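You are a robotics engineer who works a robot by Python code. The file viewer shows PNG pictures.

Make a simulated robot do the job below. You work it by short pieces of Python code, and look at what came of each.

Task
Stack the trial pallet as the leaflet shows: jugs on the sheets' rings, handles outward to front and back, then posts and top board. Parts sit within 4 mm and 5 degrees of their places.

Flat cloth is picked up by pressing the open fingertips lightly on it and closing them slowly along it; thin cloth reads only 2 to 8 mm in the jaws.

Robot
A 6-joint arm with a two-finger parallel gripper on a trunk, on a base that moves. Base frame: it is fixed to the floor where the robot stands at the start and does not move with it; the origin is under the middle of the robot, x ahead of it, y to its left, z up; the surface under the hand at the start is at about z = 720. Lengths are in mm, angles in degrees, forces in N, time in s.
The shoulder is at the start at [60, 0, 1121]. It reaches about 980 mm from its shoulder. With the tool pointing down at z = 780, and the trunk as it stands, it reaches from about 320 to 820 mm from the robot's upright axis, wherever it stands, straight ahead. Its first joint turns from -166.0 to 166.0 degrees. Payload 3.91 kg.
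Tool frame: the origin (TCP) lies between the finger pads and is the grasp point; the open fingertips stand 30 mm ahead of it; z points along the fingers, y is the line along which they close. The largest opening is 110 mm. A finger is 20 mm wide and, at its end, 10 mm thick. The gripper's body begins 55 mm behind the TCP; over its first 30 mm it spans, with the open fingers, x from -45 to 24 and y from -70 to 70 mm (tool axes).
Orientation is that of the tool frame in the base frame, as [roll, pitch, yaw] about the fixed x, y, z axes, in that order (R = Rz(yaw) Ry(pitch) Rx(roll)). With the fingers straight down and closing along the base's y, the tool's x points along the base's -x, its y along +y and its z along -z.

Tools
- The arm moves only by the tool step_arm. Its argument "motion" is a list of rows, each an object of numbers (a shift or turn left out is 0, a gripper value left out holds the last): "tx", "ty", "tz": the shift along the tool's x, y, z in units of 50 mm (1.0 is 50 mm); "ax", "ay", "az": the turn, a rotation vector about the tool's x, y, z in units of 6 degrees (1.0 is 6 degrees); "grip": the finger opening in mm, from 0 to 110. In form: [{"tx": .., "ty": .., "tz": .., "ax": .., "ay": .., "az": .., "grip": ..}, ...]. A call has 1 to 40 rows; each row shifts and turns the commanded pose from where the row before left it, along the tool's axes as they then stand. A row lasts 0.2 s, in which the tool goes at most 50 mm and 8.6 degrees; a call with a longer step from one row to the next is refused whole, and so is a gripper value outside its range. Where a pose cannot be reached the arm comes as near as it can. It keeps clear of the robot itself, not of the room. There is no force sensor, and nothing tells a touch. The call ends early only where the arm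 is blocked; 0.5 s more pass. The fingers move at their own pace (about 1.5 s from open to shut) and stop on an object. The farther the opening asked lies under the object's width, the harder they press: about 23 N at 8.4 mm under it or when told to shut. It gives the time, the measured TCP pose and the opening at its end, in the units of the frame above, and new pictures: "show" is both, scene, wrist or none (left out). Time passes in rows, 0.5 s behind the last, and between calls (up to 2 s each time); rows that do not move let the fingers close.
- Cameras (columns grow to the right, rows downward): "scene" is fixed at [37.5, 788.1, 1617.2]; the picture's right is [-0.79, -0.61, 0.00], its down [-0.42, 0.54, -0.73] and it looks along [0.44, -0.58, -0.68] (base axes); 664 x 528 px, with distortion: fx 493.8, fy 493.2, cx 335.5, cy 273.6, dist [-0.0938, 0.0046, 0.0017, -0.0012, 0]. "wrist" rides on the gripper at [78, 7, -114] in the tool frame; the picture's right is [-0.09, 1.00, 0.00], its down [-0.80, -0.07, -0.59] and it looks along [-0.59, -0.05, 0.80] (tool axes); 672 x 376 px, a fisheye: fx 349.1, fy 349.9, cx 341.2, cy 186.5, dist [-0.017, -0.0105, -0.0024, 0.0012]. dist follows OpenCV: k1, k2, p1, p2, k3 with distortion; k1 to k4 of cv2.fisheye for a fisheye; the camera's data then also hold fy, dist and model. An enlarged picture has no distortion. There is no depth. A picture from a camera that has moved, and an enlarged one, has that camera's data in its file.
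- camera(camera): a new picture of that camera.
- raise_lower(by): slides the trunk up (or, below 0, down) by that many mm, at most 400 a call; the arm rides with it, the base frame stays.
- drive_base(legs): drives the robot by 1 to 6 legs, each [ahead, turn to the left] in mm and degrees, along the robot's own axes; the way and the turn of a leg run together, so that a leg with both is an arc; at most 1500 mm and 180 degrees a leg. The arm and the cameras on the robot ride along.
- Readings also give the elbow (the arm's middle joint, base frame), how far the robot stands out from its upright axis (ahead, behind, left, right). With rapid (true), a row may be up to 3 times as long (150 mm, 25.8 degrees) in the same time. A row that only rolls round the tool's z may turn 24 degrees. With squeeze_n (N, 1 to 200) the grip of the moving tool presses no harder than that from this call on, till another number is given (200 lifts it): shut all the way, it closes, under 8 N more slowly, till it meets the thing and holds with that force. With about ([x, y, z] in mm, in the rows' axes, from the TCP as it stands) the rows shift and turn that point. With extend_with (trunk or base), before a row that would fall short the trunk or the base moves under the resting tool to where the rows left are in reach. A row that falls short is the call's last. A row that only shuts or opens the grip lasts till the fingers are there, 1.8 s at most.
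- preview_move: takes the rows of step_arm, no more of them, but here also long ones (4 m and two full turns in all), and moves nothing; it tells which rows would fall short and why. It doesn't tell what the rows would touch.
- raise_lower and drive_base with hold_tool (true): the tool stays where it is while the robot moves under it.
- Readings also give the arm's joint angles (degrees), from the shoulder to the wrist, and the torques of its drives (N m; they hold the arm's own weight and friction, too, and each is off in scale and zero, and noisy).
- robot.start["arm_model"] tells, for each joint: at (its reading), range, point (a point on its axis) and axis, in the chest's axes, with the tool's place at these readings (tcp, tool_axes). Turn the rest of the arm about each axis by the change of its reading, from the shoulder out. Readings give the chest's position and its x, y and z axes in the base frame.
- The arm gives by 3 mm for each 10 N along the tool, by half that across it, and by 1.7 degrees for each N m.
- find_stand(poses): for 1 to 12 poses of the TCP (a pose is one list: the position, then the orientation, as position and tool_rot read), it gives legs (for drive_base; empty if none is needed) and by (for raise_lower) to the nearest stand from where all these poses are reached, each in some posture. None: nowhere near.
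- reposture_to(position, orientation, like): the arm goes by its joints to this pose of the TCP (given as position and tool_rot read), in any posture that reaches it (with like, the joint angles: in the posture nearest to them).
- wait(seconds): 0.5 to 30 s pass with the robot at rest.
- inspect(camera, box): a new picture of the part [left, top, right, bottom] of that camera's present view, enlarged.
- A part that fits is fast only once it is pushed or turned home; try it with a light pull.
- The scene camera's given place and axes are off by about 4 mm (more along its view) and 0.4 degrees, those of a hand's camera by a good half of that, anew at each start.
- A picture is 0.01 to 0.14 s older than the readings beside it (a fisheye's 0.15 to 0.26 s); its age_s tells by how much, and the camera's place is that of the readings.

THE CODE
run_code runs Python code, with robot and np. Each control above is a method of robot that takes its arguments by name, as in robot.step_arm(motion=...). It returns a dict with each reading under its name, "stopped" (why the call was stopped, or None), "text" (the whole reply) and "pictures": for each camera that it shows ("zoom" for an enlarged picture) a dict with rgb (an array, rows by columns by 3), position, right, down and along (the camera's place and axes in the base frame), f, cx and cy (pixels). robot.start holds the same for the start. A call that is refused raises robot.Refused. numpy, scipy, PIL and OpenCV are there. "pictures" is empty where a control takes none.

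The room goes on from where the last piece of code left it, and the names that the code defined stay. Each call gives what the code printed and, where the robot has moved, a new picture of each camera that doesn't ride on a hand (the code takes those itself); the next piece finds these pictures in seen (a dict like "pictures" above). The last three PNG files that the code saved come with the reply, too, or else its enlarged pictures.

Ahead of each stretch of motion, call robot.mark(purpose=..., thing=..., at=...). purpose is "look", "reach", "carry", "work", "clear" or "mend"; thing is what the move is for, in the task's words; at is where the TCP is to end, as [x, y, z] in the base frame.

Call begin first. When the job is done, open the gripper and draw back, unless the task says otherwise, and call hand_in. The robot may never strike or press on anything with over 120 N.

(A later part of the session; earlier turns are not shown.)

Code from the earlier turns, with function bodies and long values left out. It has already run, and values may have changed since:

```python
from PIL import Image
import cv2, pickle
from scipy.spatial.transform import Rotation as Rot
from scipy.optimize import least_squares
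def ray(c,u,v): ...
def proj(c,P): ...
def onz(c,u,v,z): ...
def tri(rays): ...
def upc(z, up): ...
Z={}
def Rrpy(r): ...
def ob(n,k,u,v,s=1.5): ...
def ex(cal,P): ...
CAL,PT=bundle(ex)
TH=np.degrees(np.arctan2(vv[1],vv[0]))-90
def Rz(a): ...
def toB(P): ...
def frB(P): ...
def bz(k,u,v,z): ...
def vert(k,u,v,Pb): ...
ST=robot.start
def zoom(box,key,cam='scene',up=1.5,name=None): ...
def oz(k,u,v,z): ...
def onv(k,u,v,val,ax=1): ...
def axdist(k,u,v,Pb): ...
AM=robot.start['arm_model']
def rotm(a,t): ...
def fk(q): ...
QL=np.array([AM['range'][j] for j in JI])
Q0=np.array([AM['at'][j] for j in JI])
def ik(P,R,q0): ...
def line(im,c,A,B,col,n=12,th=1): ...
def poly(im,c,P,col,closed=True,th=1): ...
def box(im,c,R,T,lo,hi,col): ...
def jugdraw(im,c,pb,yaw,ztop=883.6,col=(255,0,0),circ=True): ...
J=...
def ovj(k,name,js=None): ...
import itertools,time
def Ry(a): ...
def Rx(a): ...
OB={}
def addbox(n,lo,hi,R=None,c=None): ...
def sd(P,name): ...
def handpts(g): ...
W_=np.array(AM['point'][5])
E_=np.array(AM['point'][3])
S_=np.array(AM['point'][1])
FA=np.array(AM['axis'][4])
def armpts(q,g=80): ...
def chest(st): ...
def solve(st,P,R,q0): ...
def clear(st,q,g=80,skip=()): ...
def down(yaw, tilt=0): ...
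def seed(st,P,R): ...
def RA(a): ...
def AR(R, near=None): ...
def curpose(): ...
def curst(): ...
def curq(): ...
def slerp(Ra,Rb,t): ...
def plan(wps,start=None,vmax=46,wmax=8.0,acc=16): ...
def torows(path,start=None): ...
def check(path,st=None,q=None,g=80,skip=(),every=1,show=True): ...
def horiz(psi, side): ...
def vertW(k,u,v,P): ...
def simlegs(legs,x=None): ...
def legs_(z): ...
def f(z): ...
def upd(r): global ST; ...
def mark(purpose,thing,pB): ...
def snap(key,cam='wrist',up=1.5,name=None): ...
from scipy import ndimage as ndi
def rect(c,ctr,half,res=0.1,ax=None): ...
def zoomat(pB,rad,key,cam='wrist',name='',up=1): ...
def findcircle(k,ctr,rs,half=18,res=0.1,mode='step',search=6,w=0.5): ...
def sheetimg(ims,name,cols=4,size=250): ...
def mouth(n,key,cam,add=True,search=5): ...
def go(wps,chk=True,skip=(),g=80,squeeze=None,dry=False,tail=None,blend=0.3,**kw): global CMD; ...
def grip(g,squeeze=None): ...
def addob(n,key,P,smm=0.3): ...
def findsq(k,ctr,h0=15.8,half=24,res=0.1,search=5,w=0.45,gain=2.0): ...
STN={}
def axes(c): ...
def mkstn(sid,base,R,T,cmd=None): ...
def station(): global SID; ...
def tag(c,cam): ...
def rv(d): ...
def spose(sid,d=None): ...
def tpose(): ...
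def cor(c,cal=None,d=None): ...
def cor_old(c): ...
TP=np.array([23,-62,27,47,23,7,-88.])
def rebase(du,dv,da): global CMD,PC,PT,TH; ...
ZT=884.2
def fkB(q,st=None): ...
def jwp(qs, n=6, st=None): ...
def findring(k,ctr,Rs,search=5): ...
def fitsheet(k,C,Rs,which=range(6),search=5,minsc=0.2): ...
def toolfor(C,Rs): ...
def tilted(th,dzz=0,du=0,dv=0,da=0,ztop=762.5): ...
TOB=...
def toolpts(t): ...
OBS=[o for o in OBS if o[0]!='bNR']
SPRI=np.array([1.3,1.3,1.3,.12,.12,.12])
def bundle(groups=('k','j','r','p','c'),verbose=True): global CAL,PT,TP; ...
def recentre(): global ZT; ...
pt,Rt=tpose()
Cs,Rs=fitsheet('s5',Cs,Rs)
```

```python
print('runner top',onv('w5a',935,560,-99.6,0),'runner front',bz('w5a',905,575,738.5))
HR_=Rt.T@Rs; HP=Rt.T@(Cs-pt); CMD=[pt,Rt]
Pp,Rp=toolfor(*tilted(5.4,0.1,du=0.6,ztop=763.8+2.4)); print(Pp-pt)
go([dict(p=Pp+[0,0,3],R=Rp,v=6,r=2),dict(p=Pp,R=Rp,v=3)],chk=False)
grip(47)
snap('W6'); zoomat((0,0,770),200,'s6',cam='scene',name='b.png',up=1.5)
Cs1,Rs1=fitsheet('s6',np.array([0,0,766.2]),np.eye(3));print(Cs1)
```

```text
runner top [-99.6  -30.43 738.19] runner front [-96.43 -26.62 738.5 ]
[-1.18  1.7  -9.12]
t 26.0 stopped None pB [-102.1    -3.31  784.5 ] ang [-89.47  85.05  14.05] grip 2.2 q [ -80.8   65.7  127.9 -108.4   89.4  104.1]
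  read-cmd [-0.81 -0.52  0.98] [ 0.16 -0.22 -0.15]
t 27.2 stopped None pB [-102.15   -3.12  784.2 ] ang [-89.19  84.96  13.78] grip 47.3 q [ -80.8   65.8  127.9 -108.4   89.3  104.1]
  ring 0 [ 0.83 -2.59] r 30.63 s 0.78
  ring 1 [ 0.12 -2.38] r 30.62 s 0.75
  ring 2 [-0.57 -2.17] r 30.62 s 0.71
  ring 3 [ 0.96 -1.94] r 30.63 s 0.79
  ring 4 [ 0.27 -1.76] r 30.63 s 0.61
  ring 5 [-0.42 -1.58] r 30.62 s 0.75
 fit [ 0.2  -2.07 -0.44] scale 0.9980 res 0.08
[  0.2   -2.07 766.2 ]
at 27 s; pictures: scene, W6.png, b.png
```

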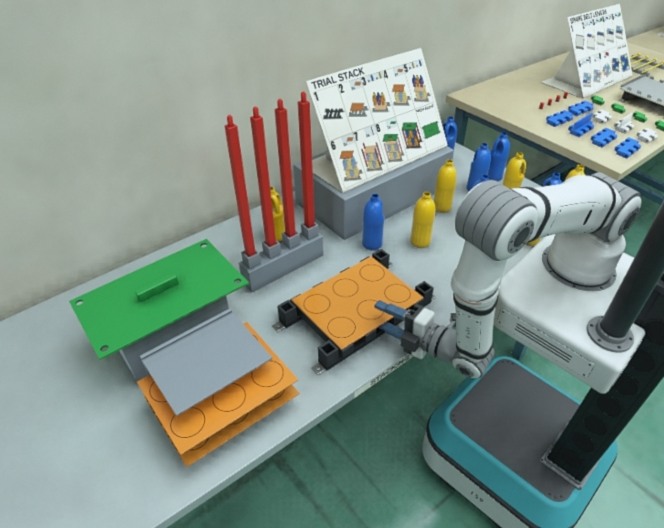

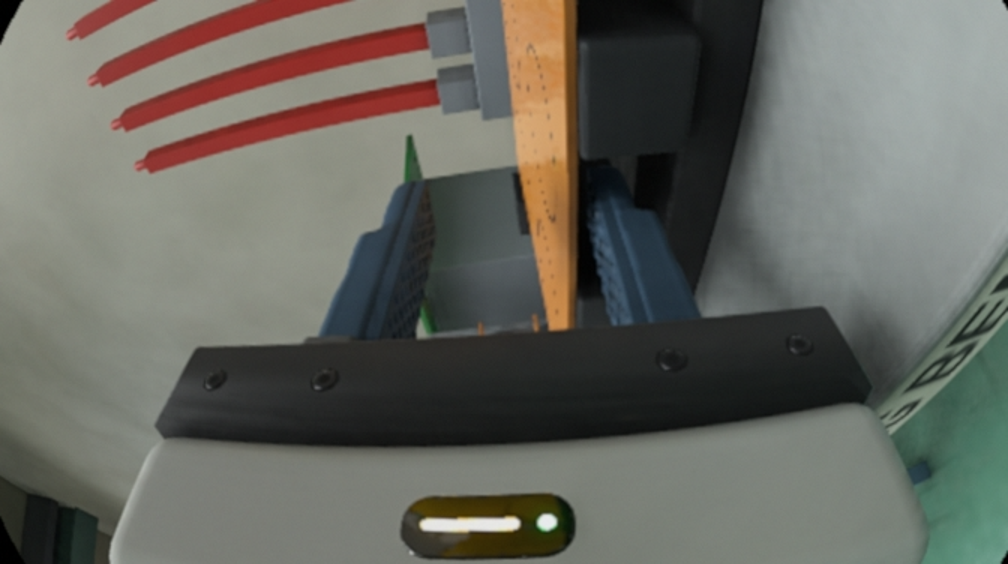

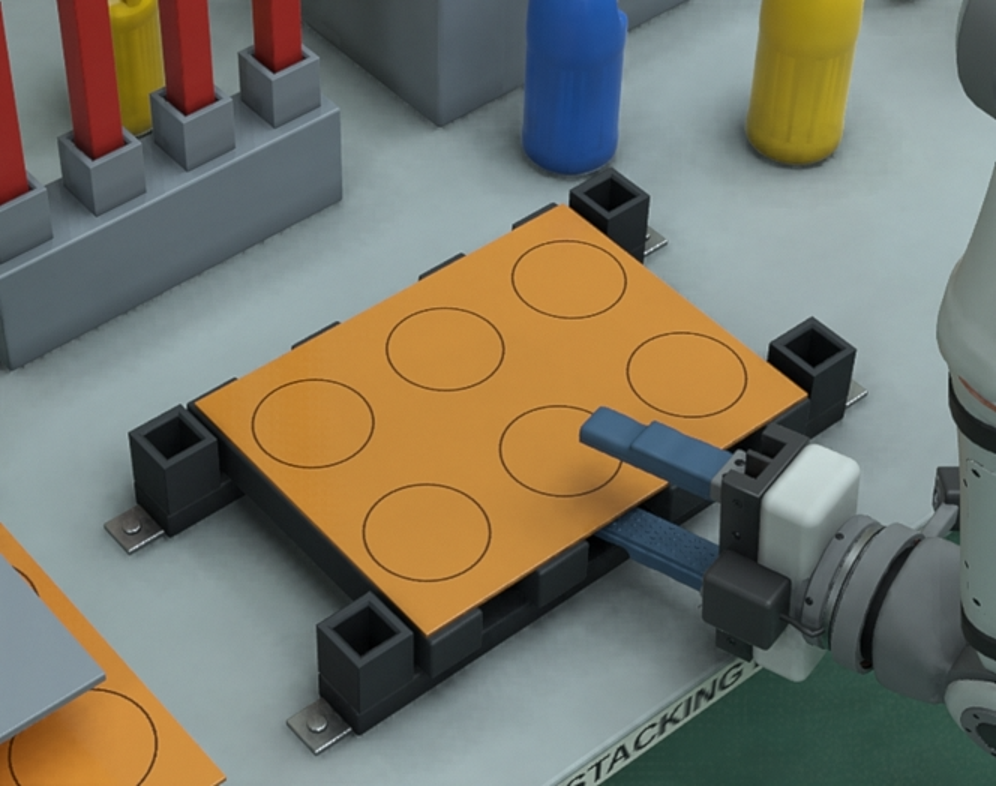

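```python
ZB=723.3
for n in PT:
    if n[0] in 'p': print(n,PT[n])
y6=bz('s1Y6',*proj(cor(Z['s1Y6']),frB([0,0,0]))[0],0) if 0 else None
print('Y6',bz('s0hid',369,276,ZT))
print('lbox',bz('s0postbot',980,375,ZB),bz('s0postbot',620,100,ZB)); b=bz('s0postbot',980,375,ZB); zl=vert('s0postbot',980,78,b)[2]; print(zl)
A=bz('s0hid',873,305,zl+2);print('leaf bottom left',A,'top',onv('S0',306,81,A[1]),onv('s0posttop',757,0,A[1]))
print('leaf in W1',[onv('W1',*a,A[1]) for a in[(944,370),(958,450),(957,540)]])
print('box in W1',onv('W1',954,345,b[1]))
zoom([600,190,672,330],'w6x','wrist',name='') if 0 else None
zoomat((367,-8,830),90,'s6Y6',cam='scene',name='a.png',up=1.5)
zoomat((350,-170,990),200,'s6leaf',cam='scene',name='b.png',up=1.5);
```

```text
p1L [ 233.36  148.33 1161.11]
p1R [ 232.81  129.47 1161.12]
p2L [ 233.06   87.84 1161.1 ]
p2R [ 233.46   69.06 1161.11]
p3L [ 232.28   27.71 1161.07]
p3R [ 232.97    8.8  1161.13]
p4L [ 232.19  -32.45 1161.06]
p4R [ 232.96  -51.52 1161.11]
Y6 [366.04 -10.04 886.2 ]
lbox [ 229.67 -151.08  723.3 ] [ 464.91 -148.78  723.3 ]
860.176215183897
leaf bottom left [ 260.04 -167.93  862.18] top [ 410.54 -167.93 1124.32] [ 407.68 -167.93 1117.36]
leaf in W1 [array([ 258.66, -167.93,  870.6 ]), array([ 304.53, -167.93,  965.42]), array([ 368.74, -167.93, 1062.27])]
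box in W1 [ 233.15 -151.08  853.17]
at 27 s; pictures: a.png, b.png
```

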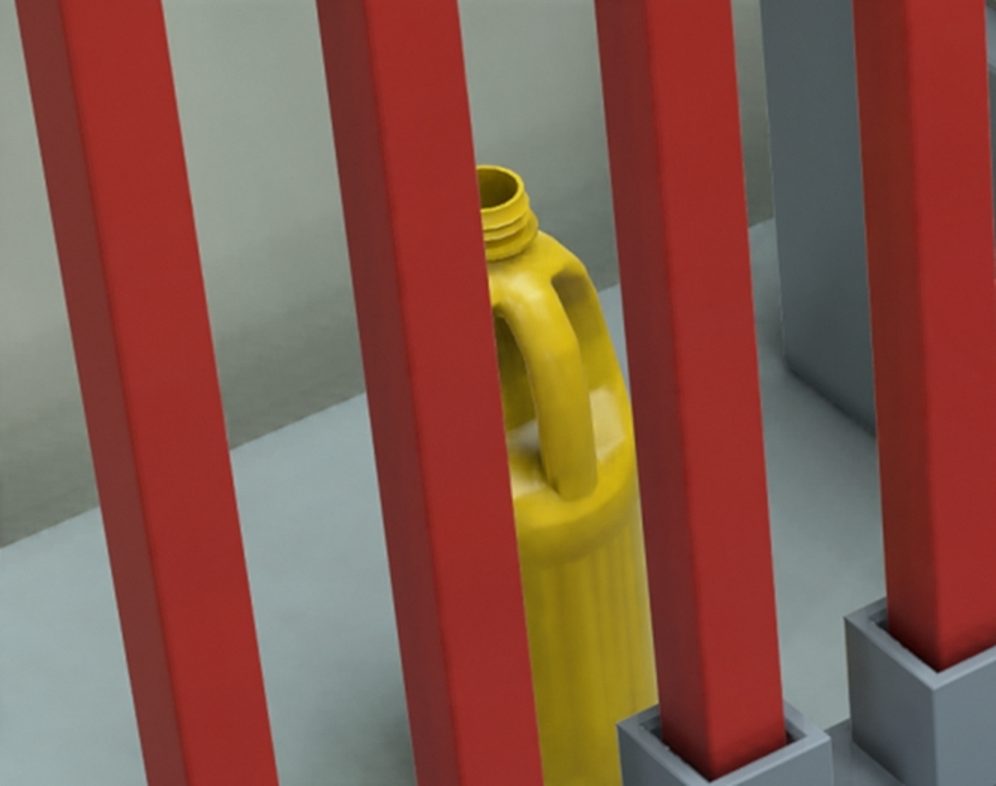

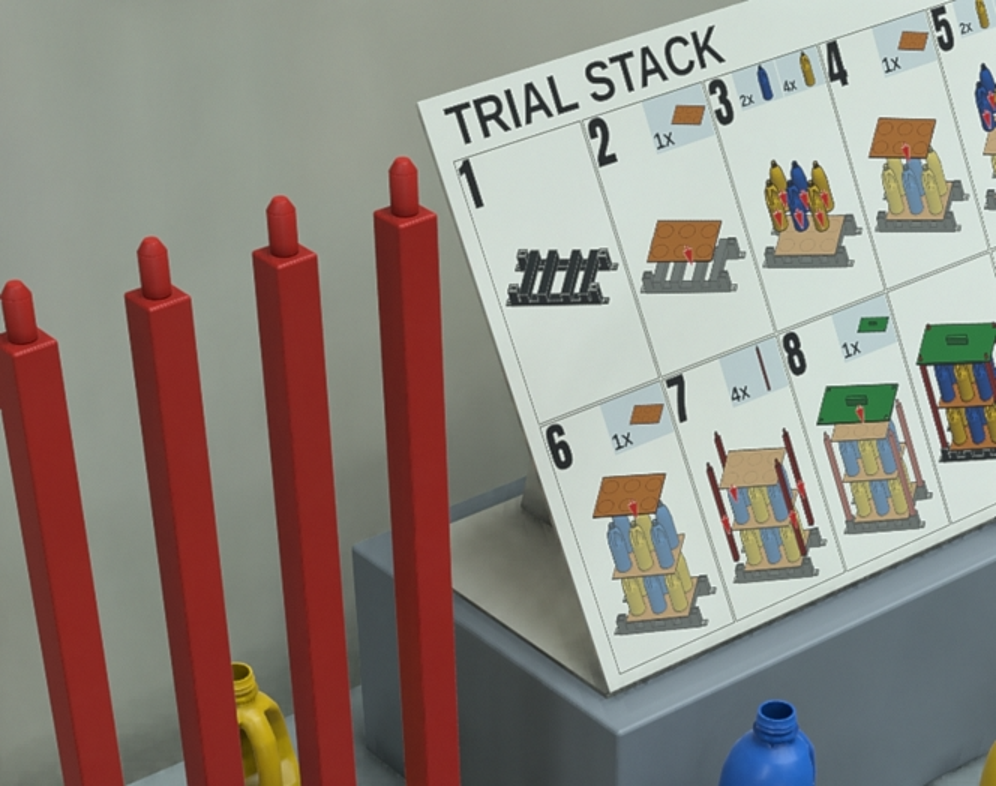

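```python
addbox('bench',(-169,-846,690),(526,1000,ZB))
addbox('lbox',(229,-590,720),(466,-148,861))
addbox('leaf',(-2,-210,-152),(6,210,152),Ry(30),(335,-377,993))
addbox('prack',(215,-66,720),(268,166,826))
for i,v in enumerate((138.9,78.5,18.3,-42)): addbox('post%d'%i,(232,v-10,790),(252,v+10,1185))
addbox('pallet',(-100,-165,720),(100,165,774))
J['Y6']=[366,-10,172]
_d=np.array([W_[0]-60,W_[1]]); _d/=np.linalg.norm(_d)
_E=np.array([(E_-S_)[:2]@_d,(E_-S_)[2]]); _W=np.array([(W_-S_)[:2]@_d,(W_-S_)[2]]); LU=np.linalg.norm(_E); LF=np.linalg.norm(_W-_E)
aU=np.degrees(np.arctan2(_E[0],_E[1])); aF=np.degrees(np.arctan2(*(_W-_E)))
def aik(P,R,qn):
    W=P-205*R[:,2]-S_; q1=-np.degrees(np.arctan2(W[1],W[0])); r=np.hypot(W[0],W[1]); D=np.hypot(r,W[2]); err=max(0,D-(LU+LF-1))
    D=min(D,LU+LF-1); b=np.degrees(np.arccos((LU**2+D**2-LF**2)/(2*LU*D))); g=np.degrees(np.arccos((LU**2+LF**2-D**2)/(2*LU*LF)))
    u=np.degrees(np.arctan2(r,W[2]))-b; q2=Q0[1]+u-aU; q4=Q0[2]+(180-g)-(aF-aU)
    _,_,R3=fk([q1,q2,q4,0,0,0]); L=fk([q1,q2,q4,0,0,0])[0]; z=L[2][0]@FA; y=L[2][0]@np.array(AM['axis'][3]); B=np.stack([np.cross(y,z),y,z],1)
    M=B.T@R@R3.T@B
    a=np.degrees(np.arctan2(M[1,2],M[0,2])); bb=np.degrees(np.arccos(np.clip(M[2,2],-1,1))); c=np.degrees(np.arctan2(M[2,1],-M[2,0]))
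    un=lambda x,n:n+(x-n+180)%360-180
    S=[np.array([un(q1,qn[0]),q2,q4,un(a+180*k,qn[3]),bb*(1-2*k),un(c+180*k,qn[5])]) for k in(0,1)]
    q=min(S,key=lambda s:np.abs(s-qn)[3:].sum())
    return q,err+np.maximum(0,np.maximum(QL[:,0]-q,q-QL[:,1])).sum()
def solve(st,P,R,q0):
    Rc,tc=chest(st); return aik(Rc.T@(np.array(P,float)-tc),Rc.T@R,np.array(q0,float))
q,e=solve(curst(),*curpose(),curq());print(q,e,curq(),fkB(q)[0],curpose()[0])
ST1=curst()
def jugpts(top,axis=np.array([0,0,-1.])): return np.array([np.r_[top+axis*d,r] for d,r in((10,13),(45,29),(75,30),(105,30),(138,30))])
def clr(P,R,qn,g,jug=None,skip=('bench','pallet','table2','board','bhandle','srack','wall')):
    q,e=solve(ST1,P,R,qn); Rc,tc=chest(ST1); A=armpts(q,g); A[:,:3]=A[:,:3]@Rc.T+tc
    if jug is not None: A=np.vstack([A,jugpts(P+R@jug[0],R@jug[1])])
    return np.array([(sd(A[:,:3],n)-A[:,3]).min() for n in OB if n not in skip]).min()-3*e,q
best=[]
for yaw in range(55,105,5):
    for tilt in (15,18,21,24,27):
        R=down(yaw,-tilt); P=np.array([366,-10,ZT-79])-25*R[:,2]
        best.append((round(clr(P,R,[-18,64,60,24,38,120],76)[0],1),yaw,tilt))
print(sorted(best)[::-1][:14])
```

```text
[ -80.76   65.93  127.63 -108.37   89.32  104.11] 0.0 [ -80.8   65.8  127.9 -108.4   89.3  104.1] [-102.17   -3.01  784.17] [-102.15   -3.12  784.2 ]
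[(np.float64(27.4), 75, 21), (np.float64(25.4), 80, 21), (np.float64(25.3), 100, 18), (np.float64(24.6), 95, 18), (np.float64(24.6), 70, 21), (np.float64(23.9), 90, 18), (np.float64(23.9), 65, 24), (np.float64(22.9), 85, 18), (np.float64(22.6), 85, 21), (np.float64(21.8), 80, 18), (np.float64(20.8), 90, 21), (np.float64(20.7), 60, 27), (np.float64(20.5), 75, 18), (np.float64(19.9), 60, 24)]
at 27 s; pictures: none, as the robot has not moved
```

```python
from scipy.optimize import minimize
YG,TG=77,21
Rg=down(YG,-TG); AXP=np.array([3,0,25.])
Pg=np.array([366,-10,ZT-78])-Rg@AXP
JUG=(Rg.T@(np.array([366,-10,ZT])-Pg),Rg.T@np.array([0,0,-1.]));print(Pg,JUG)
A0=np.r_[Pg,YG]; A4=np.array([60,-70,1010,YG])
def nodes(x): return [A0,A0+[x[0],x[1],95,x[2]],x[3:7],x[7:11],A4]
def evalp(x,n=5):
    N=nodes(x); q=np.array([-18,64,60,24,38,120.]); cs=[]
    for a,b in zip(N[:-1],N[1:]):
        for t in np.linspace(0,1,n,endpoint=False):
            w=a+t*(b-a); c,q=clr(w[:3],down(w[3],-TG),q,76,JUG); cs.append(c)
    Lh=sum(np.linalg.norm((b-a)*[1,1,1,2]) for a,b in zip(N[:-1],N[1:]))
    return np.array(cs),Lh
def cost(x):
    cs,Lh=evalp(x); return 4*np.log(np.sum(np.exp(-np.minimum(cs,45)/4)))+0.01*Lh
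x0=np.array([-5,-10,0, 320,-85,1010,60, 220,-135,1030,60.])
print(evalp(x0))
t0=time.time();s=minimize(cost,x0,method='Powell',options=dict(maxfev=900,xtol=1,ftol=1e-3,direc=np.eye(11)*8));print(time.time()-t0,s.x,evalp(s.x))
xo=s.x
```

```text
[363.35 -21.46 830.47] (array([ 30.95,   0.  , -47.82]), array([-0.36, -0.  ,  0.93]))
(array([23.96, 22.73, 23.02, 24.81, 28.01, 32.44, 32.89, 26.94, 22.16, 18.72, 16.39, 12.06, 12.21, 22.4 , 25.83, 34.45, 25.62, 40.48, 68.72, 91.77]), np.float64(498.80502105698633))
21.625948667526245 [   0.19    7.66    6.99  335.49  -79.98 1079.61  102.49  244.96 -159.48 1082.73   98.17] (array([23.96, 25.55, 27.98, 31.17, 30.7 , 30.2 , 37.01, 41.45, 37.34, 36.13, 37.7 , 36.98, 36.02, 39.61, 42.37, 51.45, 41.91, 44.56, 61.77, 87.11]), np.float64(613.2602723892525))
at 27 s; pictures: none, as the robot has not moved
```

```python
pt,Rt=tpose();CMD=[pt,Rt]
N3=np.array([245,-159,1083]);N2=np.array([335,-80,1080]);N1=Pg+[0,6,100]
Pw=pt-42*Rt[:,2]; Pu=Pw+[-8,0,60]
qu,_=solve(ST1,Pu,Rt,curq()); Pm=np.array([150,-165,1075]); Rm=down(97,-TG)
qm,e=solve(ST1,Pm,Rm,[-30,30,100,30,30,100]);print(qu,qm,e)
mid=jwp([qu,qm],n=7)
for w in mid: print(w['p'],w['R'][:,2])
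wpA=[dict(p=Pw,R=Rt,v=22,r=10),dict(p=Pu,R=Rt,r=40,g=76)]+mid+[dict(p=Pm,R=Rm,r=40)]
wpB=[dict(p=N3,R=down(98,-TG),r=50),dict(p=N2,R=down(100,-TG),r=50,v=35),dict(p=N1,R=down(82,-TG),v=30)]
p=plan(wpA+wpB,start=tuple(CMD));Q,C=check(p,g=47,skip=('pallet','bench'))
for (P,R,g),q,c in zip(p,Q,C): print(P.round(),q.round(),c)
```

```text
[-89.28  55.64 134.83 -99.98  86.83 101.51] [-10.99  17.52 101.31  24.13  59.65  88.08] 0.0
[-82.86 -66.54 873.46] [ 0.96 -0.23 -0.12]
[ -47.17 -120.79  887.96] [ 0.74 -0.62 -0.26]
[ -31.38 -155.9   897.  ] [ 0.37 -0.8  -0.47]
[ -15.63 -165.    910.29] [ 0.01 -0.72 -0.7 ]
[  17.85 -156.52  938.89] [-0.22 -0.42 -0.88]
[  75.8  -149.64  992.16] [-0.24 -0.01 -0.97]
rows 41 ikerr 0.0 minclear (np.float64(30.6), 'post3', 9) @ 40 
 qmin [ -88.   19.   46. -107.   61.   88.] qmax [ -9.  66. 134.  23.  89. 114.] qend [-18.  62.  46.  20.  62. 114.] dqmax [ 4.  6. 10.  5.  4.  3.]
[-113.   -6.  785.] [ -83.   66.  128. -107.   89.  105.] (np.float64(247.1), 'srack', 101)
[-134.  -11.  787.] [ -86.   66.  129. -103.   88.  106.] (np.float64(253.7), 'srack', 127)
[-145.  -13.  808.] [ -88.   62.  131. -101.   88.  105.] (np.float64(255.8), 'srack', 127)
[-142.  -19.  844.] [-88.  56. 134. -98.  86. 102.] (np.float64(262.5), 'srack', 143)
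[-125.  -33.  857.] [-86.  54. 133. -93.  85. 101.] (np.float64(261.3), 'srack', 105)
[-108.  -47.  864.] [-83.  52. 132. -88.  84. 101.] (np.float64(259.9), 'srack', 105)
[-92. -61. 870.] [-80.  51. 131. -84.  83. 100.] (np.float64(260.6), 'srack', 106)
[-79. -75. 875.] [-77.  49. 129. -79.  82. 100.] (np.float64(258.8), 'srack', 106)
[-68. -90. 880.] [-74.  48. 128. -74.  81.  99.] (np.float64(245.9), 'srack', 19)
[ -59. -103.  883.] [-71.  46. 127. -70.  80.  99.] (np.float64(233.6), 'srack', 19)
[ -51. -116.  887.] [-68.  45. 125. -65.  79.  98.] (np.float64(224.3), 'srack', 19)
[ -45. -127.  890.] [-65.  44. 124. -61.  78.  97.] (np.float64(219.0), 'srack', 19)
[ -40. -137.  892.] [-62.  42. 123. -56.  77.  97.] (np.float64(218.5), 'srack', 19)
[ -36. -146.  895.] [-59.  41. 121. -51.  76.  96.] (np.float64(223.0), 'srack', 19)
[ -31. -153.  898.] [-56.  39. 120. -47.  75.  96.] (np.float64(231.6), 'srack', 19)
[ -27. -158.  901.] [-53.  38. 119. -42.  74.  95.] (np.float64(227.9), 'lbox', 143)
[ -23. -161.  904.] [-50.  36. 118. -38.  73.  95.] (np.float64(220.3), 'post3', 105)
[ -18. -162.  908.] [-47.  35. 116. -33.  72.  94.] (np.float64(208.0), 'post3', 106)
[ -12. -163.  914.] [-44.  33. 115. -28.  71.  94.] (np.float64(193.2), 'post3', 19)
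[  -4. -162.  920.] [-41.  32. 114. -24.  70.  93.] (np.float64(169.8), 'post3', 19)
[   4. -160.  927.] [-38.  30. 112. -19.  69.  93.] (np.float64(148.0), 'post3', 19)
[  15. -158.  937.] [-35.  29. 111. -14.  68.  92.] (np.float64(127.6), 'post3', 19)
[  27. -156.  948.] [-32.  27. 110.  -9.  67.  92.] (np.float64(110.5), 'post3', 19)
[  42. -154.  961.] [-29.  26. 109.  -4.  66.  91.] (np.float64(98.2), 'post3', 19)
[  58. -152.  976.] [-25.  24. 107.   0.  65.  90.] (np.float64(92.3), 'post3', 19)
[  75. -152.  993.] [-22.  23. 106.   5.  64.  90.] (np.float64(94.1), 'post3', 19)
[  94. -154. 1013.] [-19.  21. 105.  10.  63.  89.] (np.float64(99.9), 'post3', 100)
[ 114. -157. 1034.] [-16.  20. 104.  15.  62.  89.] (np.float64(99.7), 'post3', 98)
[ 136. -162. 1058.] [-13.  19. 102.  20.  61.  88.] (np.float64(90.8), 'post3', 111)
[ 176. -163. 1076.] [-10.  21.  96.  23.  62.  88.] (np.float64(76.6), 'post3', 111)
[ 221. -158. 1081.] [-9. 27. 86. 23. 66. 89.] (np.float64(59.9), 'post3', 111)
[ 256. -145. 1082.] [-10.  32.  77.  22.  69.  90.] (np.float64(49.0), 'post3', 111)
[ 284. -125. 1082.] [-11.  38.  68.  22.  73.  92.] (np.float64(42.7), 'post3', 111)
[ 310. -102. 1079.] [-12.  43.  58.  21.  76.  94.] (np.float64(38.2), 'post3', 128)
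[ 330.  -80. 1066.] [-13.  49.  50.  21.  78.  97.] (np.float64(32.0), 'post3', 128)
[ 341.  -65. 1044.] [-14.  52.  47.  21.  76. 101.] (np.float64(36.7), 'leaf', 106)
[ 347.  -53. 1017.] [-15.  54.  48.  21.  73. 103.] (np.float64(36.9), 'post3', 74)
[352. -41. 990.] [-16.  56.  48.  21.  69. 107.] (np.float64(40.8), 'post3', 75)
[357. -30. 964.] [-17.  58.  47.  21.  66. 110.] (np.float64(39.3), 'leaf', 19)
[361. -20. 940.] [-17.  61.  47.  20.  63. 113.] (np.float64(34.4), 'post3', 9)
[363. -15. 930.] [-18.  62.  46.  20.  62. 114.] (np.float64(30.6), 'post3', 9)
at 27 s; pictures: none, as the robot has not moved
```

```python
c=cor(zoom([370,160,660,400],'s6arm',name=''));im=c['rgb'].copy()
Rc,tc=chest(curst());A=armpts(curq(),47);A[:,:3]=A[:,:3]@Rc.T+tc
for i,a in enumerate(A):
    if i<20 or 107<=i<=112:
        uv=proj(c,frB(a[:3]))[0]; d=(frB(a[:3])-c['position'])@c['along']; cv2.circle(im,(int(uv[0]),int(uv[1])),int(c['f']*a[3]/d),(255,0,0),1)
Image.fromarray(im).save('a.png')
```

```text
at 27 s; pictures: a.png
```

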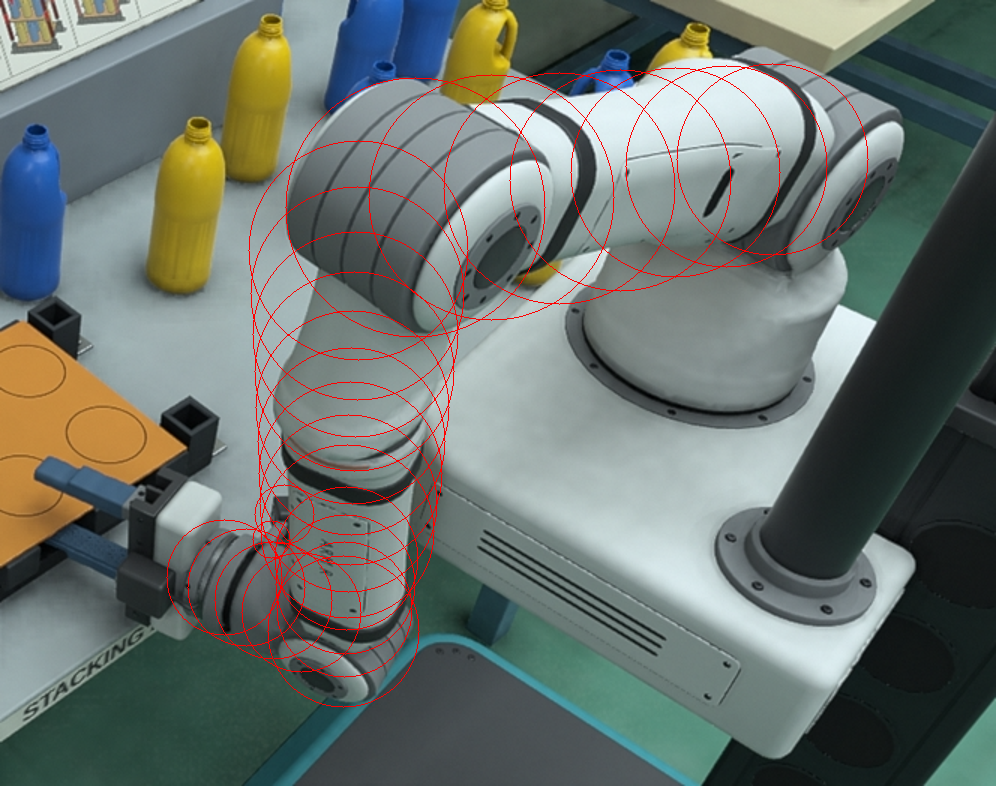

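```python
mark('clear','first sheet',Pw)
go([dict(p=Pw,R=Rt,v=22)],chk=False)
mark('reach','yellow jug behind the posts',Pg)
wp=wpA[1:]+wpB
for w in wp[:1]: w['g']=78
p=go(wp,dry=True,g=47,skip=('pallet','bench'))
if len(p)<=40:
    go(wp,chk=False); snap('W7')
```

```text
t 28.2 stopped None pB [-143.61  -15.44  787.  ] ang [-90.29  84.93  14.88] grip 47.3 q [ -88.1   65.6  129.8 -101.4   88.   106.3]
  read-cmd [-1.24 -2.3  -0.89] [ 0.14  0.02 -0.03]
rows 40 ikerr 0.0 minclear (np.float64(30.6), 'post3', 9) @ 39 
 qmin [ -89.   19.   46. -101.   61.   88.] qmax [ -9.  64. 134.  23.  88. 114.] qend [-18.  62.  46.  20.  62. 114.] dqmax [ 3.  6. 10.  5.  4.  3.]
every row is in reach
t 36.6 stopped None pB [364.2 -14.2 930. ] ang [ 82.07   0.09 -20.7 ] grip 78.4 q [-17.9  62.   45.2  19.7  63.1 114.4]
  read-cmd [ 0.85  1.26 -0.47] [-0.28  0.13  0.07]
at 37 s; pictures: scene, W7.png
```

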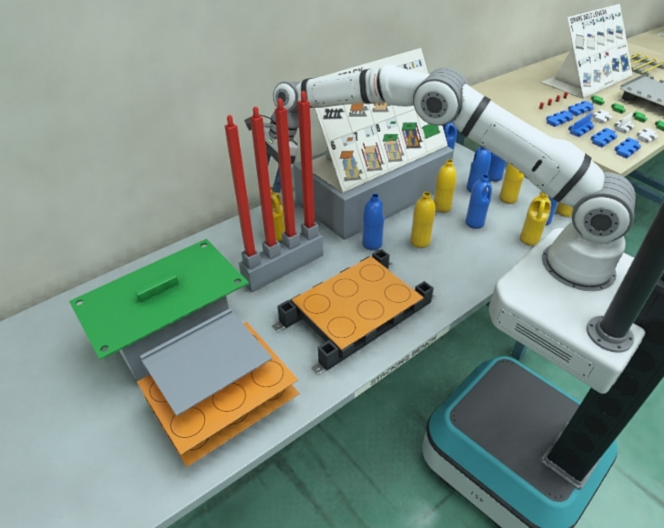

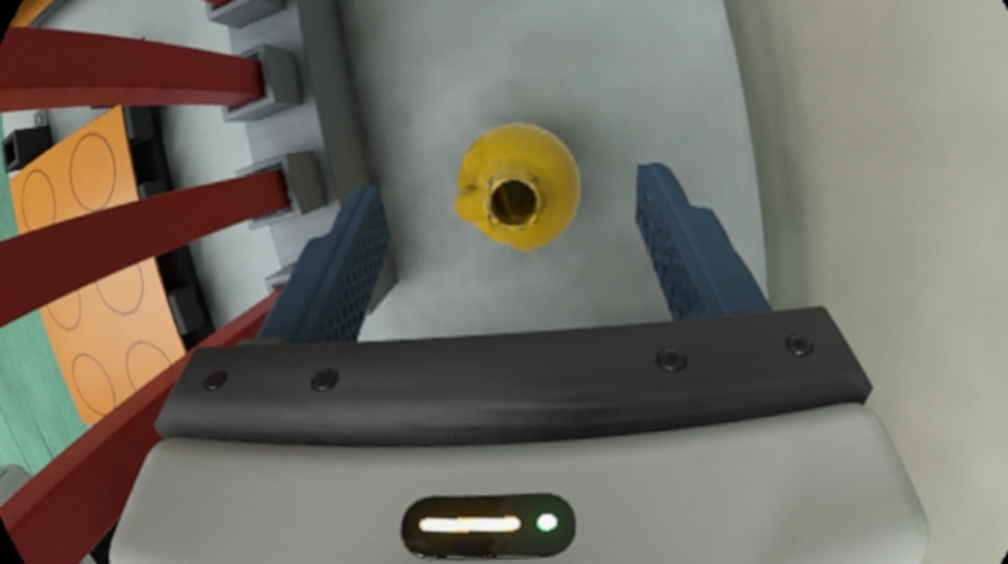

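```python
im=mouth('Y6','w7Y6','wrist')
zoomat((366,-10,860),48,'w7Y6h',name='')
def hview(k,pb,yaw,ztop,name=None,dz=-28,half=40,res=0.1):
    # view rectified on the plane of the handle's upper bend, turned so that the assumed handle direction points down
    d=np.array([np.cos(np.radians(yaw)),np.sin(np.radians(yaw)),0]); e1=np.array([-d[1],d[0],0])
    im,_,_,n=rect(cor(Z[k]),np.array([pb[0],pb[1],ztop+dz]),half,res,(e1,d))
    return im,n
c=cor(Z['w7Y6h']);Image.fromarray(upc(c,1.5)['rgb']).save('a.png')
Image.fromarray(im).save('b.png')
print(toB(c['position']))
```

```text
Y6 w7Y6 [365.52  -6.46 886.2 ] r 7.99 score 0.99
[ 375.53   15.24 1065.44]
at 37 s; pictures: a.png, b.png
```

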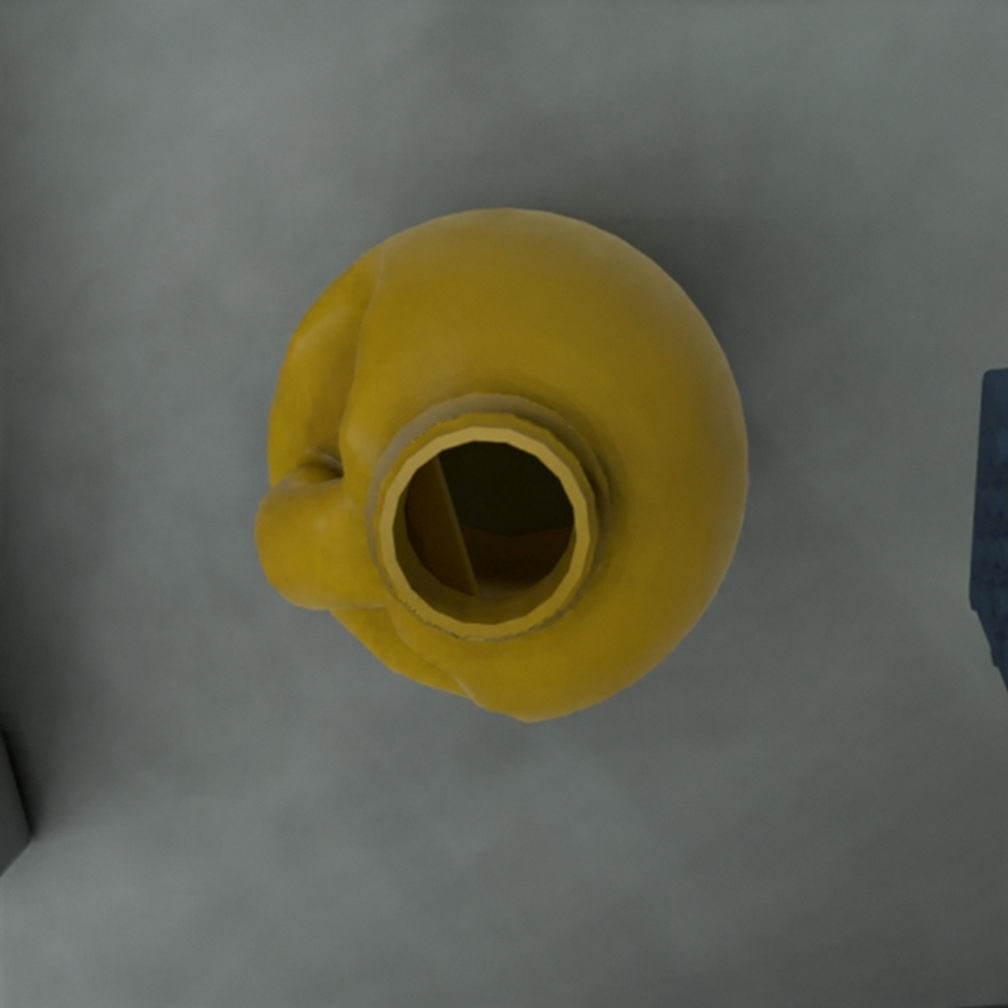

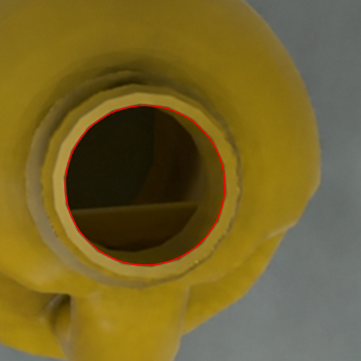

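```python
def edgeprof(k,P,r0,res=0.04,w=0.9,N=360,sign=1):
    c=cor(Z[k]); a=np.radians(np.arange(N)*360/N); rr=np.arange(r0-w,r0+w,res)
    X=np.stack([P[0]+np.outer(np.cos(a),rr),P[1]+np.outer(np.sin(a),rr),P[2]+np.zeros((N,len(rr)))],-1)
    uv=proj(c,frB(X.reshape(-1,3))); G=ndi.map_coordinates(c['rgb'].astype(float).sum(2),[uv[:,1],uv[:,0]],order=3,mode='nearest').reshape(N,-1)
    D=sign*ndi.gaussian_filter1d(G,2,axis=1,order=1); D=np.maximum(D-0.4*D.max(1,keepdims=True),0)
    return a,(D*rr).sum(1)/(D.sum(1)+1e-9),D.max(1)
zoomat((365.5,-6.5,ZT),16,'w7m',name='')
P,r,s,im=findcircle('w7m',(365.5,-6.5,ZT),[8.0],search=1);print(P,r)
a,e,wt=edgeprof('w7m',P,r,w=0.5)
F=np.fft.rfft(e-e.mean())/180;print(np.round(np.abs(F[:40])*1000))
k=np.argmax(np.abs(F[8:40]))+8;print(k,'vertex phase',np.degrees(-np.angle(F[k]))/k)
im,_,_,n=rect(cor(Z['w7m']),P,12,0.03);im=np.clip(im*1.5,0,255).astype(np.uint8);Image.fromarray(im).save('a.png')
im,n=hview('w7Y6h',P,182,ZT,dz=-30,half=36,res=0.08);im=np.clip(im*1.4,0,255).astype(np.uint8);cv2.line(im,(n,0),(n,2*n),(255,0,0),1);Image.fromarray(im).save('b.png')
```

```text
[365.56  -6.5  886.2 ] 8.015469139272112
[ 0. 66.  4.  1.  1.  1.  1.  1.  2.  1.  2.  1.  1.  1.  1.  2.  0.  4. 51.  4.  1.  1.  2.  2.  1.  1.  2.  1.  1.  1.  0.  1.  2.  1.  1.  1. 11.  1.  0.
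  1.]
18 vertex phase 4.0761580162024575
at 37 s; pictures: a.png, b.png
```

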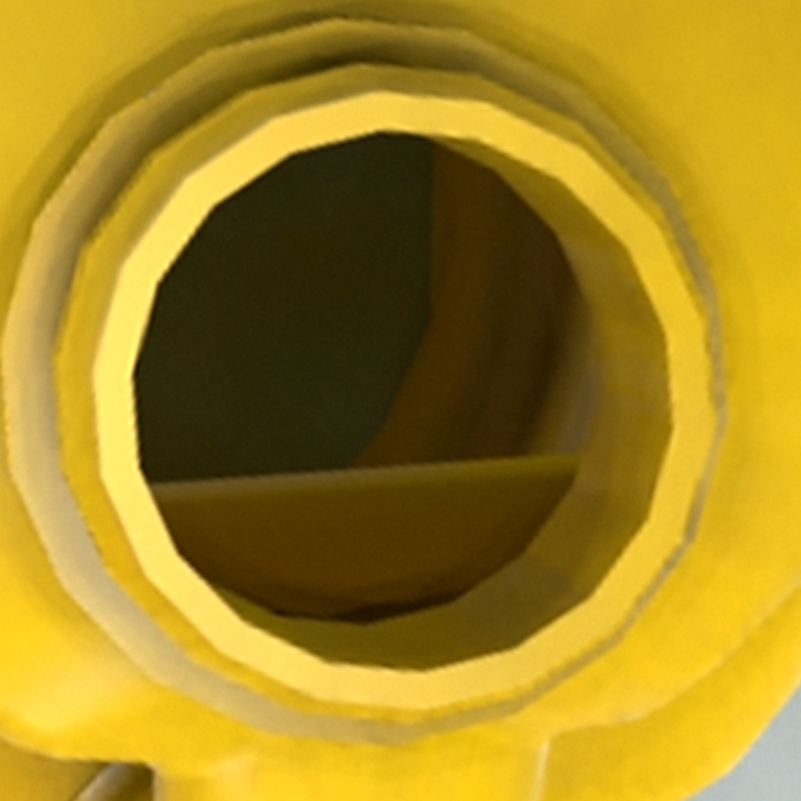

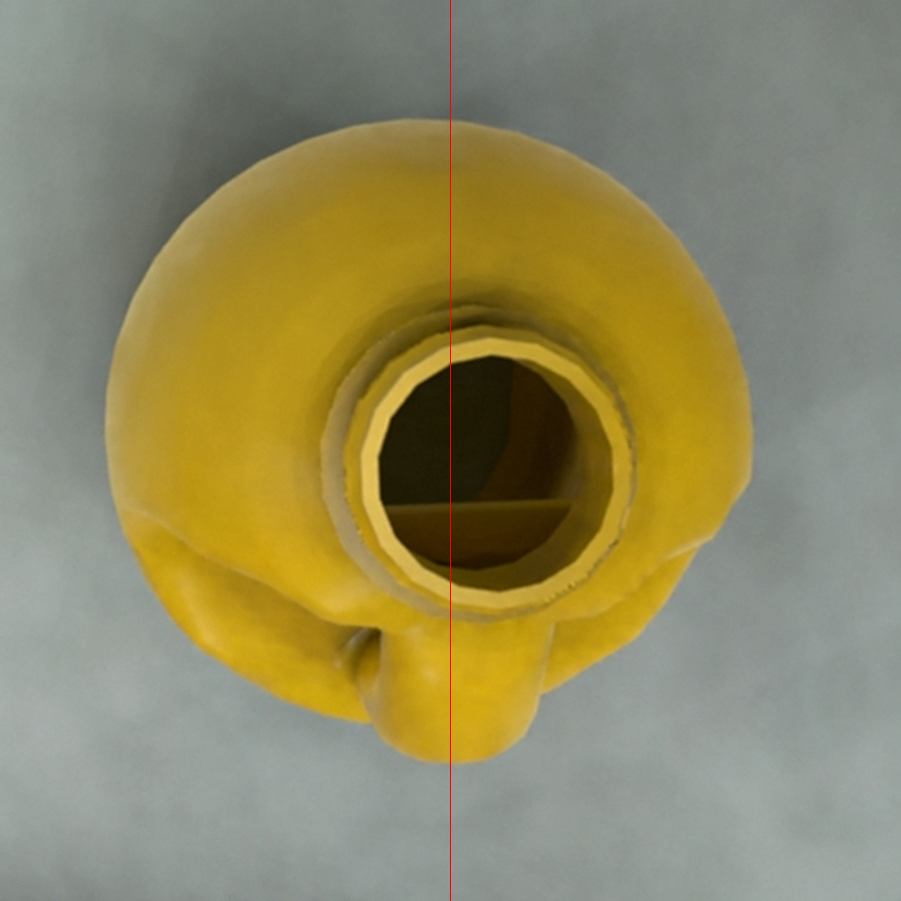

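```python
J['Y6']=[365.55,-6.5,184.1]
best=[]
for yaw in (78,82,86,90,94):
    for tilt in (18,19,20,21,22):
        R=down(yaw,-tilt); P=np.array([365.55,-6.5,ZT-78])-R@AXP
        best.append((round(clr(P,R,curq(),76)[0],1),yaw,tilt))
print(sorted(best)[::-1][:12])
```

```text
[(np.float64(27.8), 82, 20), (np.float64(27.1), 78, 21), (np.float64(26.8), 78, 20), (np.float64(26.6), 94, 19), (np.float64(26.5), 86, 20), (np.float64(26.4), 90, 19), (np.float64(25.6), 86, 19), (np.float64(25.2), 90, 20), (np.float64(25.0), 82, 21), (np.float64(24.8), 82, 19), (np.float64(23.9), 94, 18), (np.float64(23.8), 78, 19)]
at 37 s; pictures: none, as the robot has not moved
```

```python
YG,TG=88,20
Rg=down(YG,-TG); Pg=np.array([365.55,-6.5,ZT-77.5])-Rg@AXP
CMD=list(tpose())
go([dict(p=Pg+[0,0,50],R=Rg,v=28,r=20),dict(p=Pg,R=Rg,v=18)],g=78,skip=('bench',))
snap('W8',name='a.png')
pt,Rt=tpose();print(pt-Pg, Rt.T@(np.array([365.55,-6.5,ZT])-pt))
```

```text
rows 6 ikerr 0.0 minclear (np.float64(25.8), 'leaf', 7) @ 5 
 qmin [-18.  63.  44.  20.  59. 106.] qmax [-17.  70.  45.  21.  63. 113.] qend [-17.  70.  44.  21.  59. 106.] dqmax [0. 2. 1. 0. 1. 3.]
t 38.3 stopped None pB [363.9  -19.73 829.5 ] ang [ 87.9   -0.09 -20.2 ] grip 78.4 q [-17.4  69.8  45.2  21.6  57.8 105.1]
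  read-cmd [-1.25 -1.86 -1.67] [ 0.2 -0.1 -0.1]
[-1.21 -1.06 -0.96] [ 31.01   1.23 -48.26]
at 38 s; pictures: scene, a.png
```

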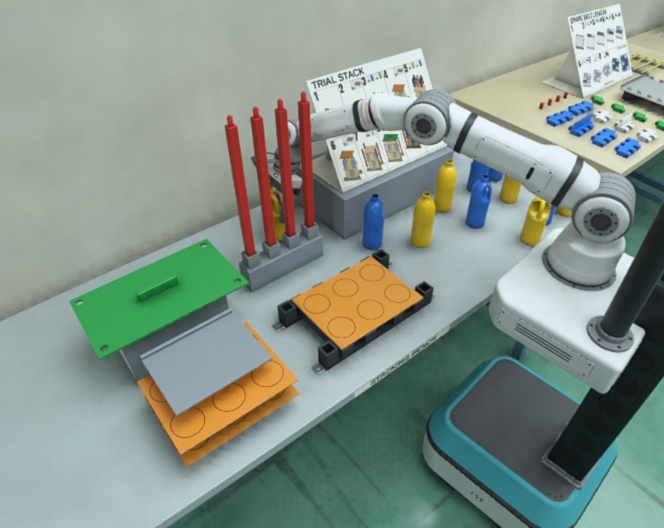

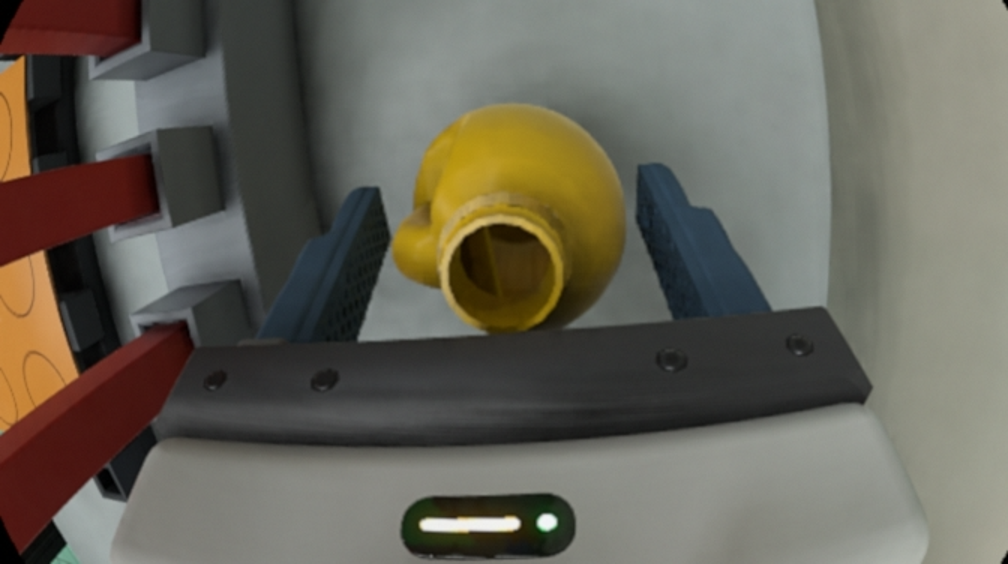

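```python
def mouthfit(key,P0,search=3,rad=None):
    zoomat(P0,rad or (16+search),key,name='')
    P,r,s,im=findcircle(key,P0,[8.0],half=12+search,search=search)
    a,e,wt=edgeprof(key,P,r,w=0.5); F=np.fft.rfft(e-e.mean())/180
    P=P+np.array([F[1].real,-F[1].imag,0]); r=e.mean()
    ph=np.degrees(-np.angle(F[18]))/18; snr=abs(F[18])/np.median(np.abs(F[10:30]))
    cz=toB(cor(Z[key])['position'])
    print(key,'mouth',P,'r %.3f sc %.2f phase %.1f snr %.0f camdz %.0f'%(r,s,ph,snr,cz[2]-P[2])); return P,r,ph,im
P1,r1,ph,_=mouthfit('w8m',np.array([365.55,-6.5,ZT]))
P7,r7,ph7,_=findcircle('w7m',(365.5,-6.5,ZT),[8.0],search=1)
print(edgeprof('w7m',P7,r7,w=.5)[1].mean())
grip(46)
P2,r2,ph2,_=mouthfit('w9m',P1)
snap('W9',name='a.png');print(tpose()[0])
```

```text
w8m mouth [365.67  -8.91 886.2 ] r 8.353 sc 0.90 phase 3.1 snr 0 camdz 79
8.071700840304421
t 39.1 stopped None pB [364.19 -19.66 829.  ] ang [ 87.9   -0.09 -20.2 ] grip 54.4 q [-17.4  69.9  45.   21.6  57.9 105.1]
w9m mouth [363.96  -8.72 886.2 ] r 8.131 sc 0.94 phase 5.2 snr 3 camdz 78
[363.88 -19.04 829.47]
at 39 s; pictures: scene, a.png
```

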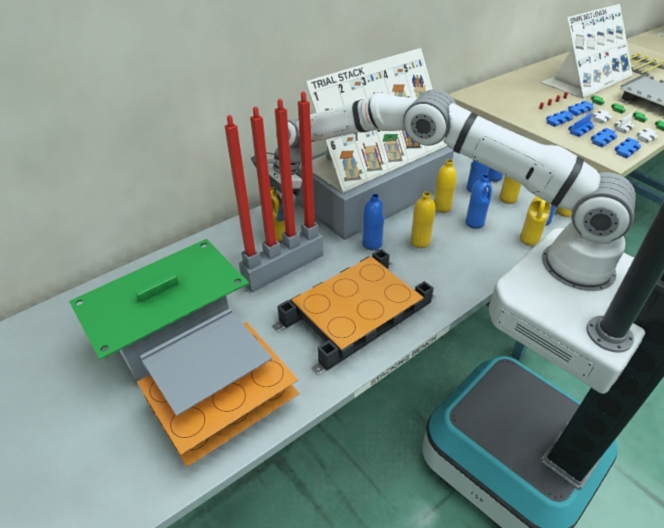

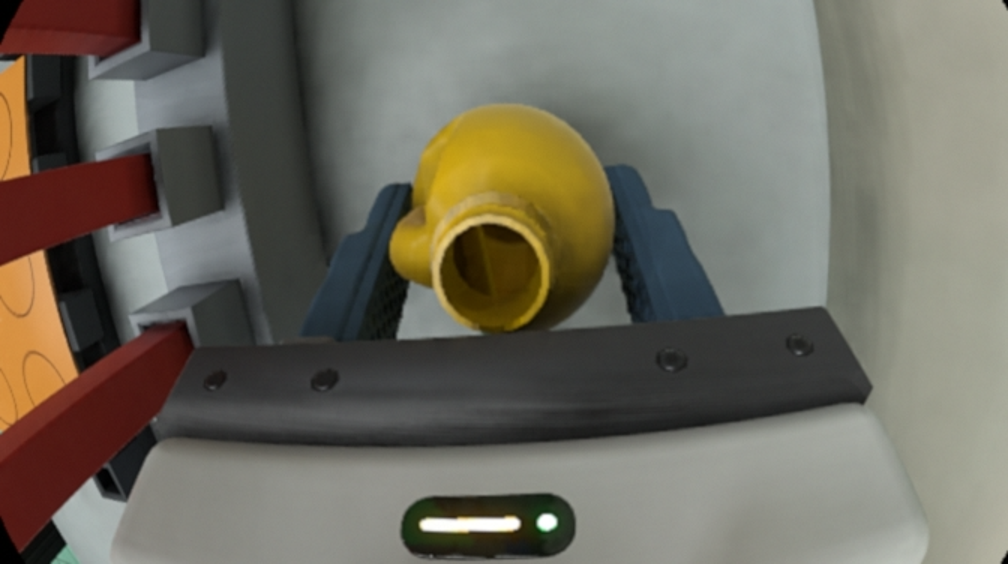

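```python
ims=[]
for k,P in(('w8m',P1),('w9m',P2)):
    im,_,_,n=rect(cor(Z[k]),P,12,0.04);im=np.clip(im*1.4,0,255).astype(np.uint8);cv2.circle(im,(n,n),int(8.07/.04),(255,0,0),1);ims.append(im)
Image.fromarray(np.hstack(ims)).save('a.png')
```

```text
at 39 s; pictures: a.png
```

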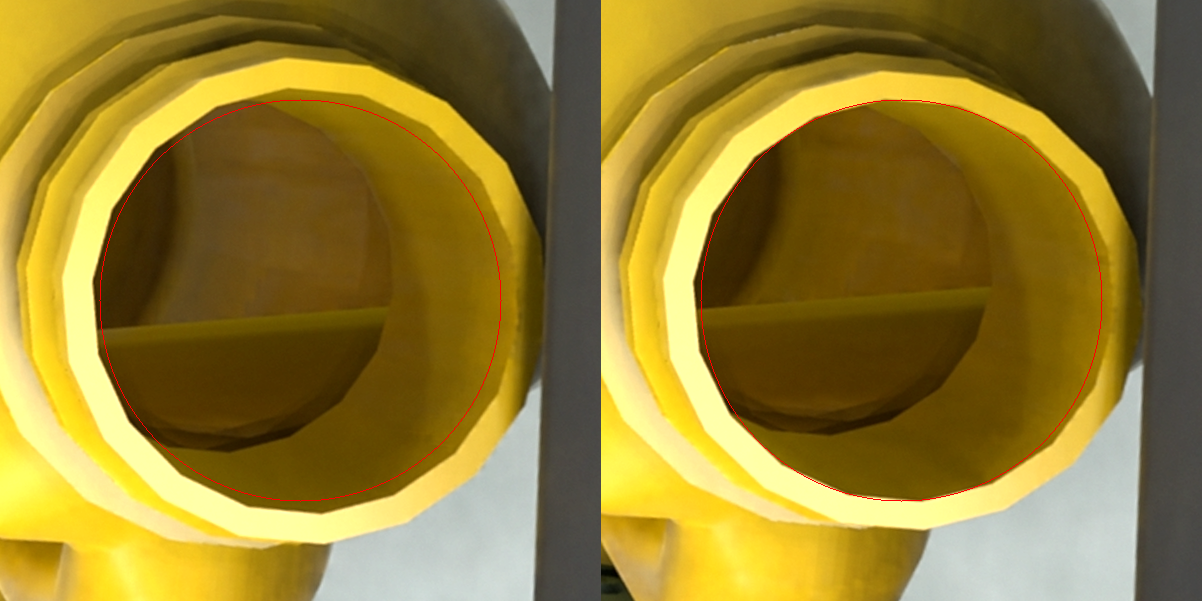

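```python
c7=toB(cor(Z['w7m'])['position']);c8=toB(cor(Z['w8m'])['position']);print(c7,c8)
a8=P1+np.array([-(301.5-300)*.04,-(302.5-300)*.04,0]);a7=np.array([365.5,-6.5,ZT])
for D in(0,2,4,6): print(D,c7+(a7-c7)*(1-D/(c7[2]-ZT)),c8+(a8-c8)*(1-D/(c8[2]-ZT)),8.06*(1-D/(c7[2]-ZT)),8.37*(1-D/(c8[2]-ZT)))
for k in('w7m','w8m','w9m'): print(k,Z[k]['f'],Z[k]['cx'],Z[k]['cy'],Z[k]['rgb'].shape)
print(ST['joint torques'])
```

```text
[ 375.53   15.24 1065.44] [372.08  12.94 964.92]
0 [365.5  -6.5 886.2] [365.61  -9.01 886.2 ] 8.06 8.37
2 [365.61  -6.26 888.2 ] [365.77  -8.46 888.2 ] 7.970063406204302 8.157346120893969
4 [365.72  -6.01 890.2 ] [365.94  -7.9  890.2 ] 7.880126812408604 7.944692241787938
6 [365.84  -5.77 892.2 ] [366.1   -7.34 892.2 ] 7.790190218612905 7.732038362681907
w7m 2506.8 329.7 711.6 (672, 672, 3)
w8m 1372.3 373.2 391.4 (672, 672, 3)
w9m 1372.3 366.5 348.4 (672, 672, 3)
[0.37, -29.23, 0.46, -9.28, 0.49, -0.07, -0.06]
at 39 s; pictures: none, as the robot has not moved
```

```python
c=cor(zoom([20,0,190,280],'w9c','wrist',name=''));im=c['rgb'].copy()
for v in(138.9,78.5,18.3,-42):
    poly(im,c,frB([(242+a,v+b,824.2) for a,b in((-16,-16),(16,-16),(16,16),(-16,16))]),(0,255,0))
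Image.fromarray(im).save('a.png')
print([PT[n] for n in('c1L','c1R','c2L','c2R')])
```

```text
[array([225.93, 154.76, 824.21]), array([226.15, 122.42, 824.17]), array([226.08,  94.75, 824.23]), array([226.8 ,  62.29, 824.13])]
at 39 s; pictures: a.png
```

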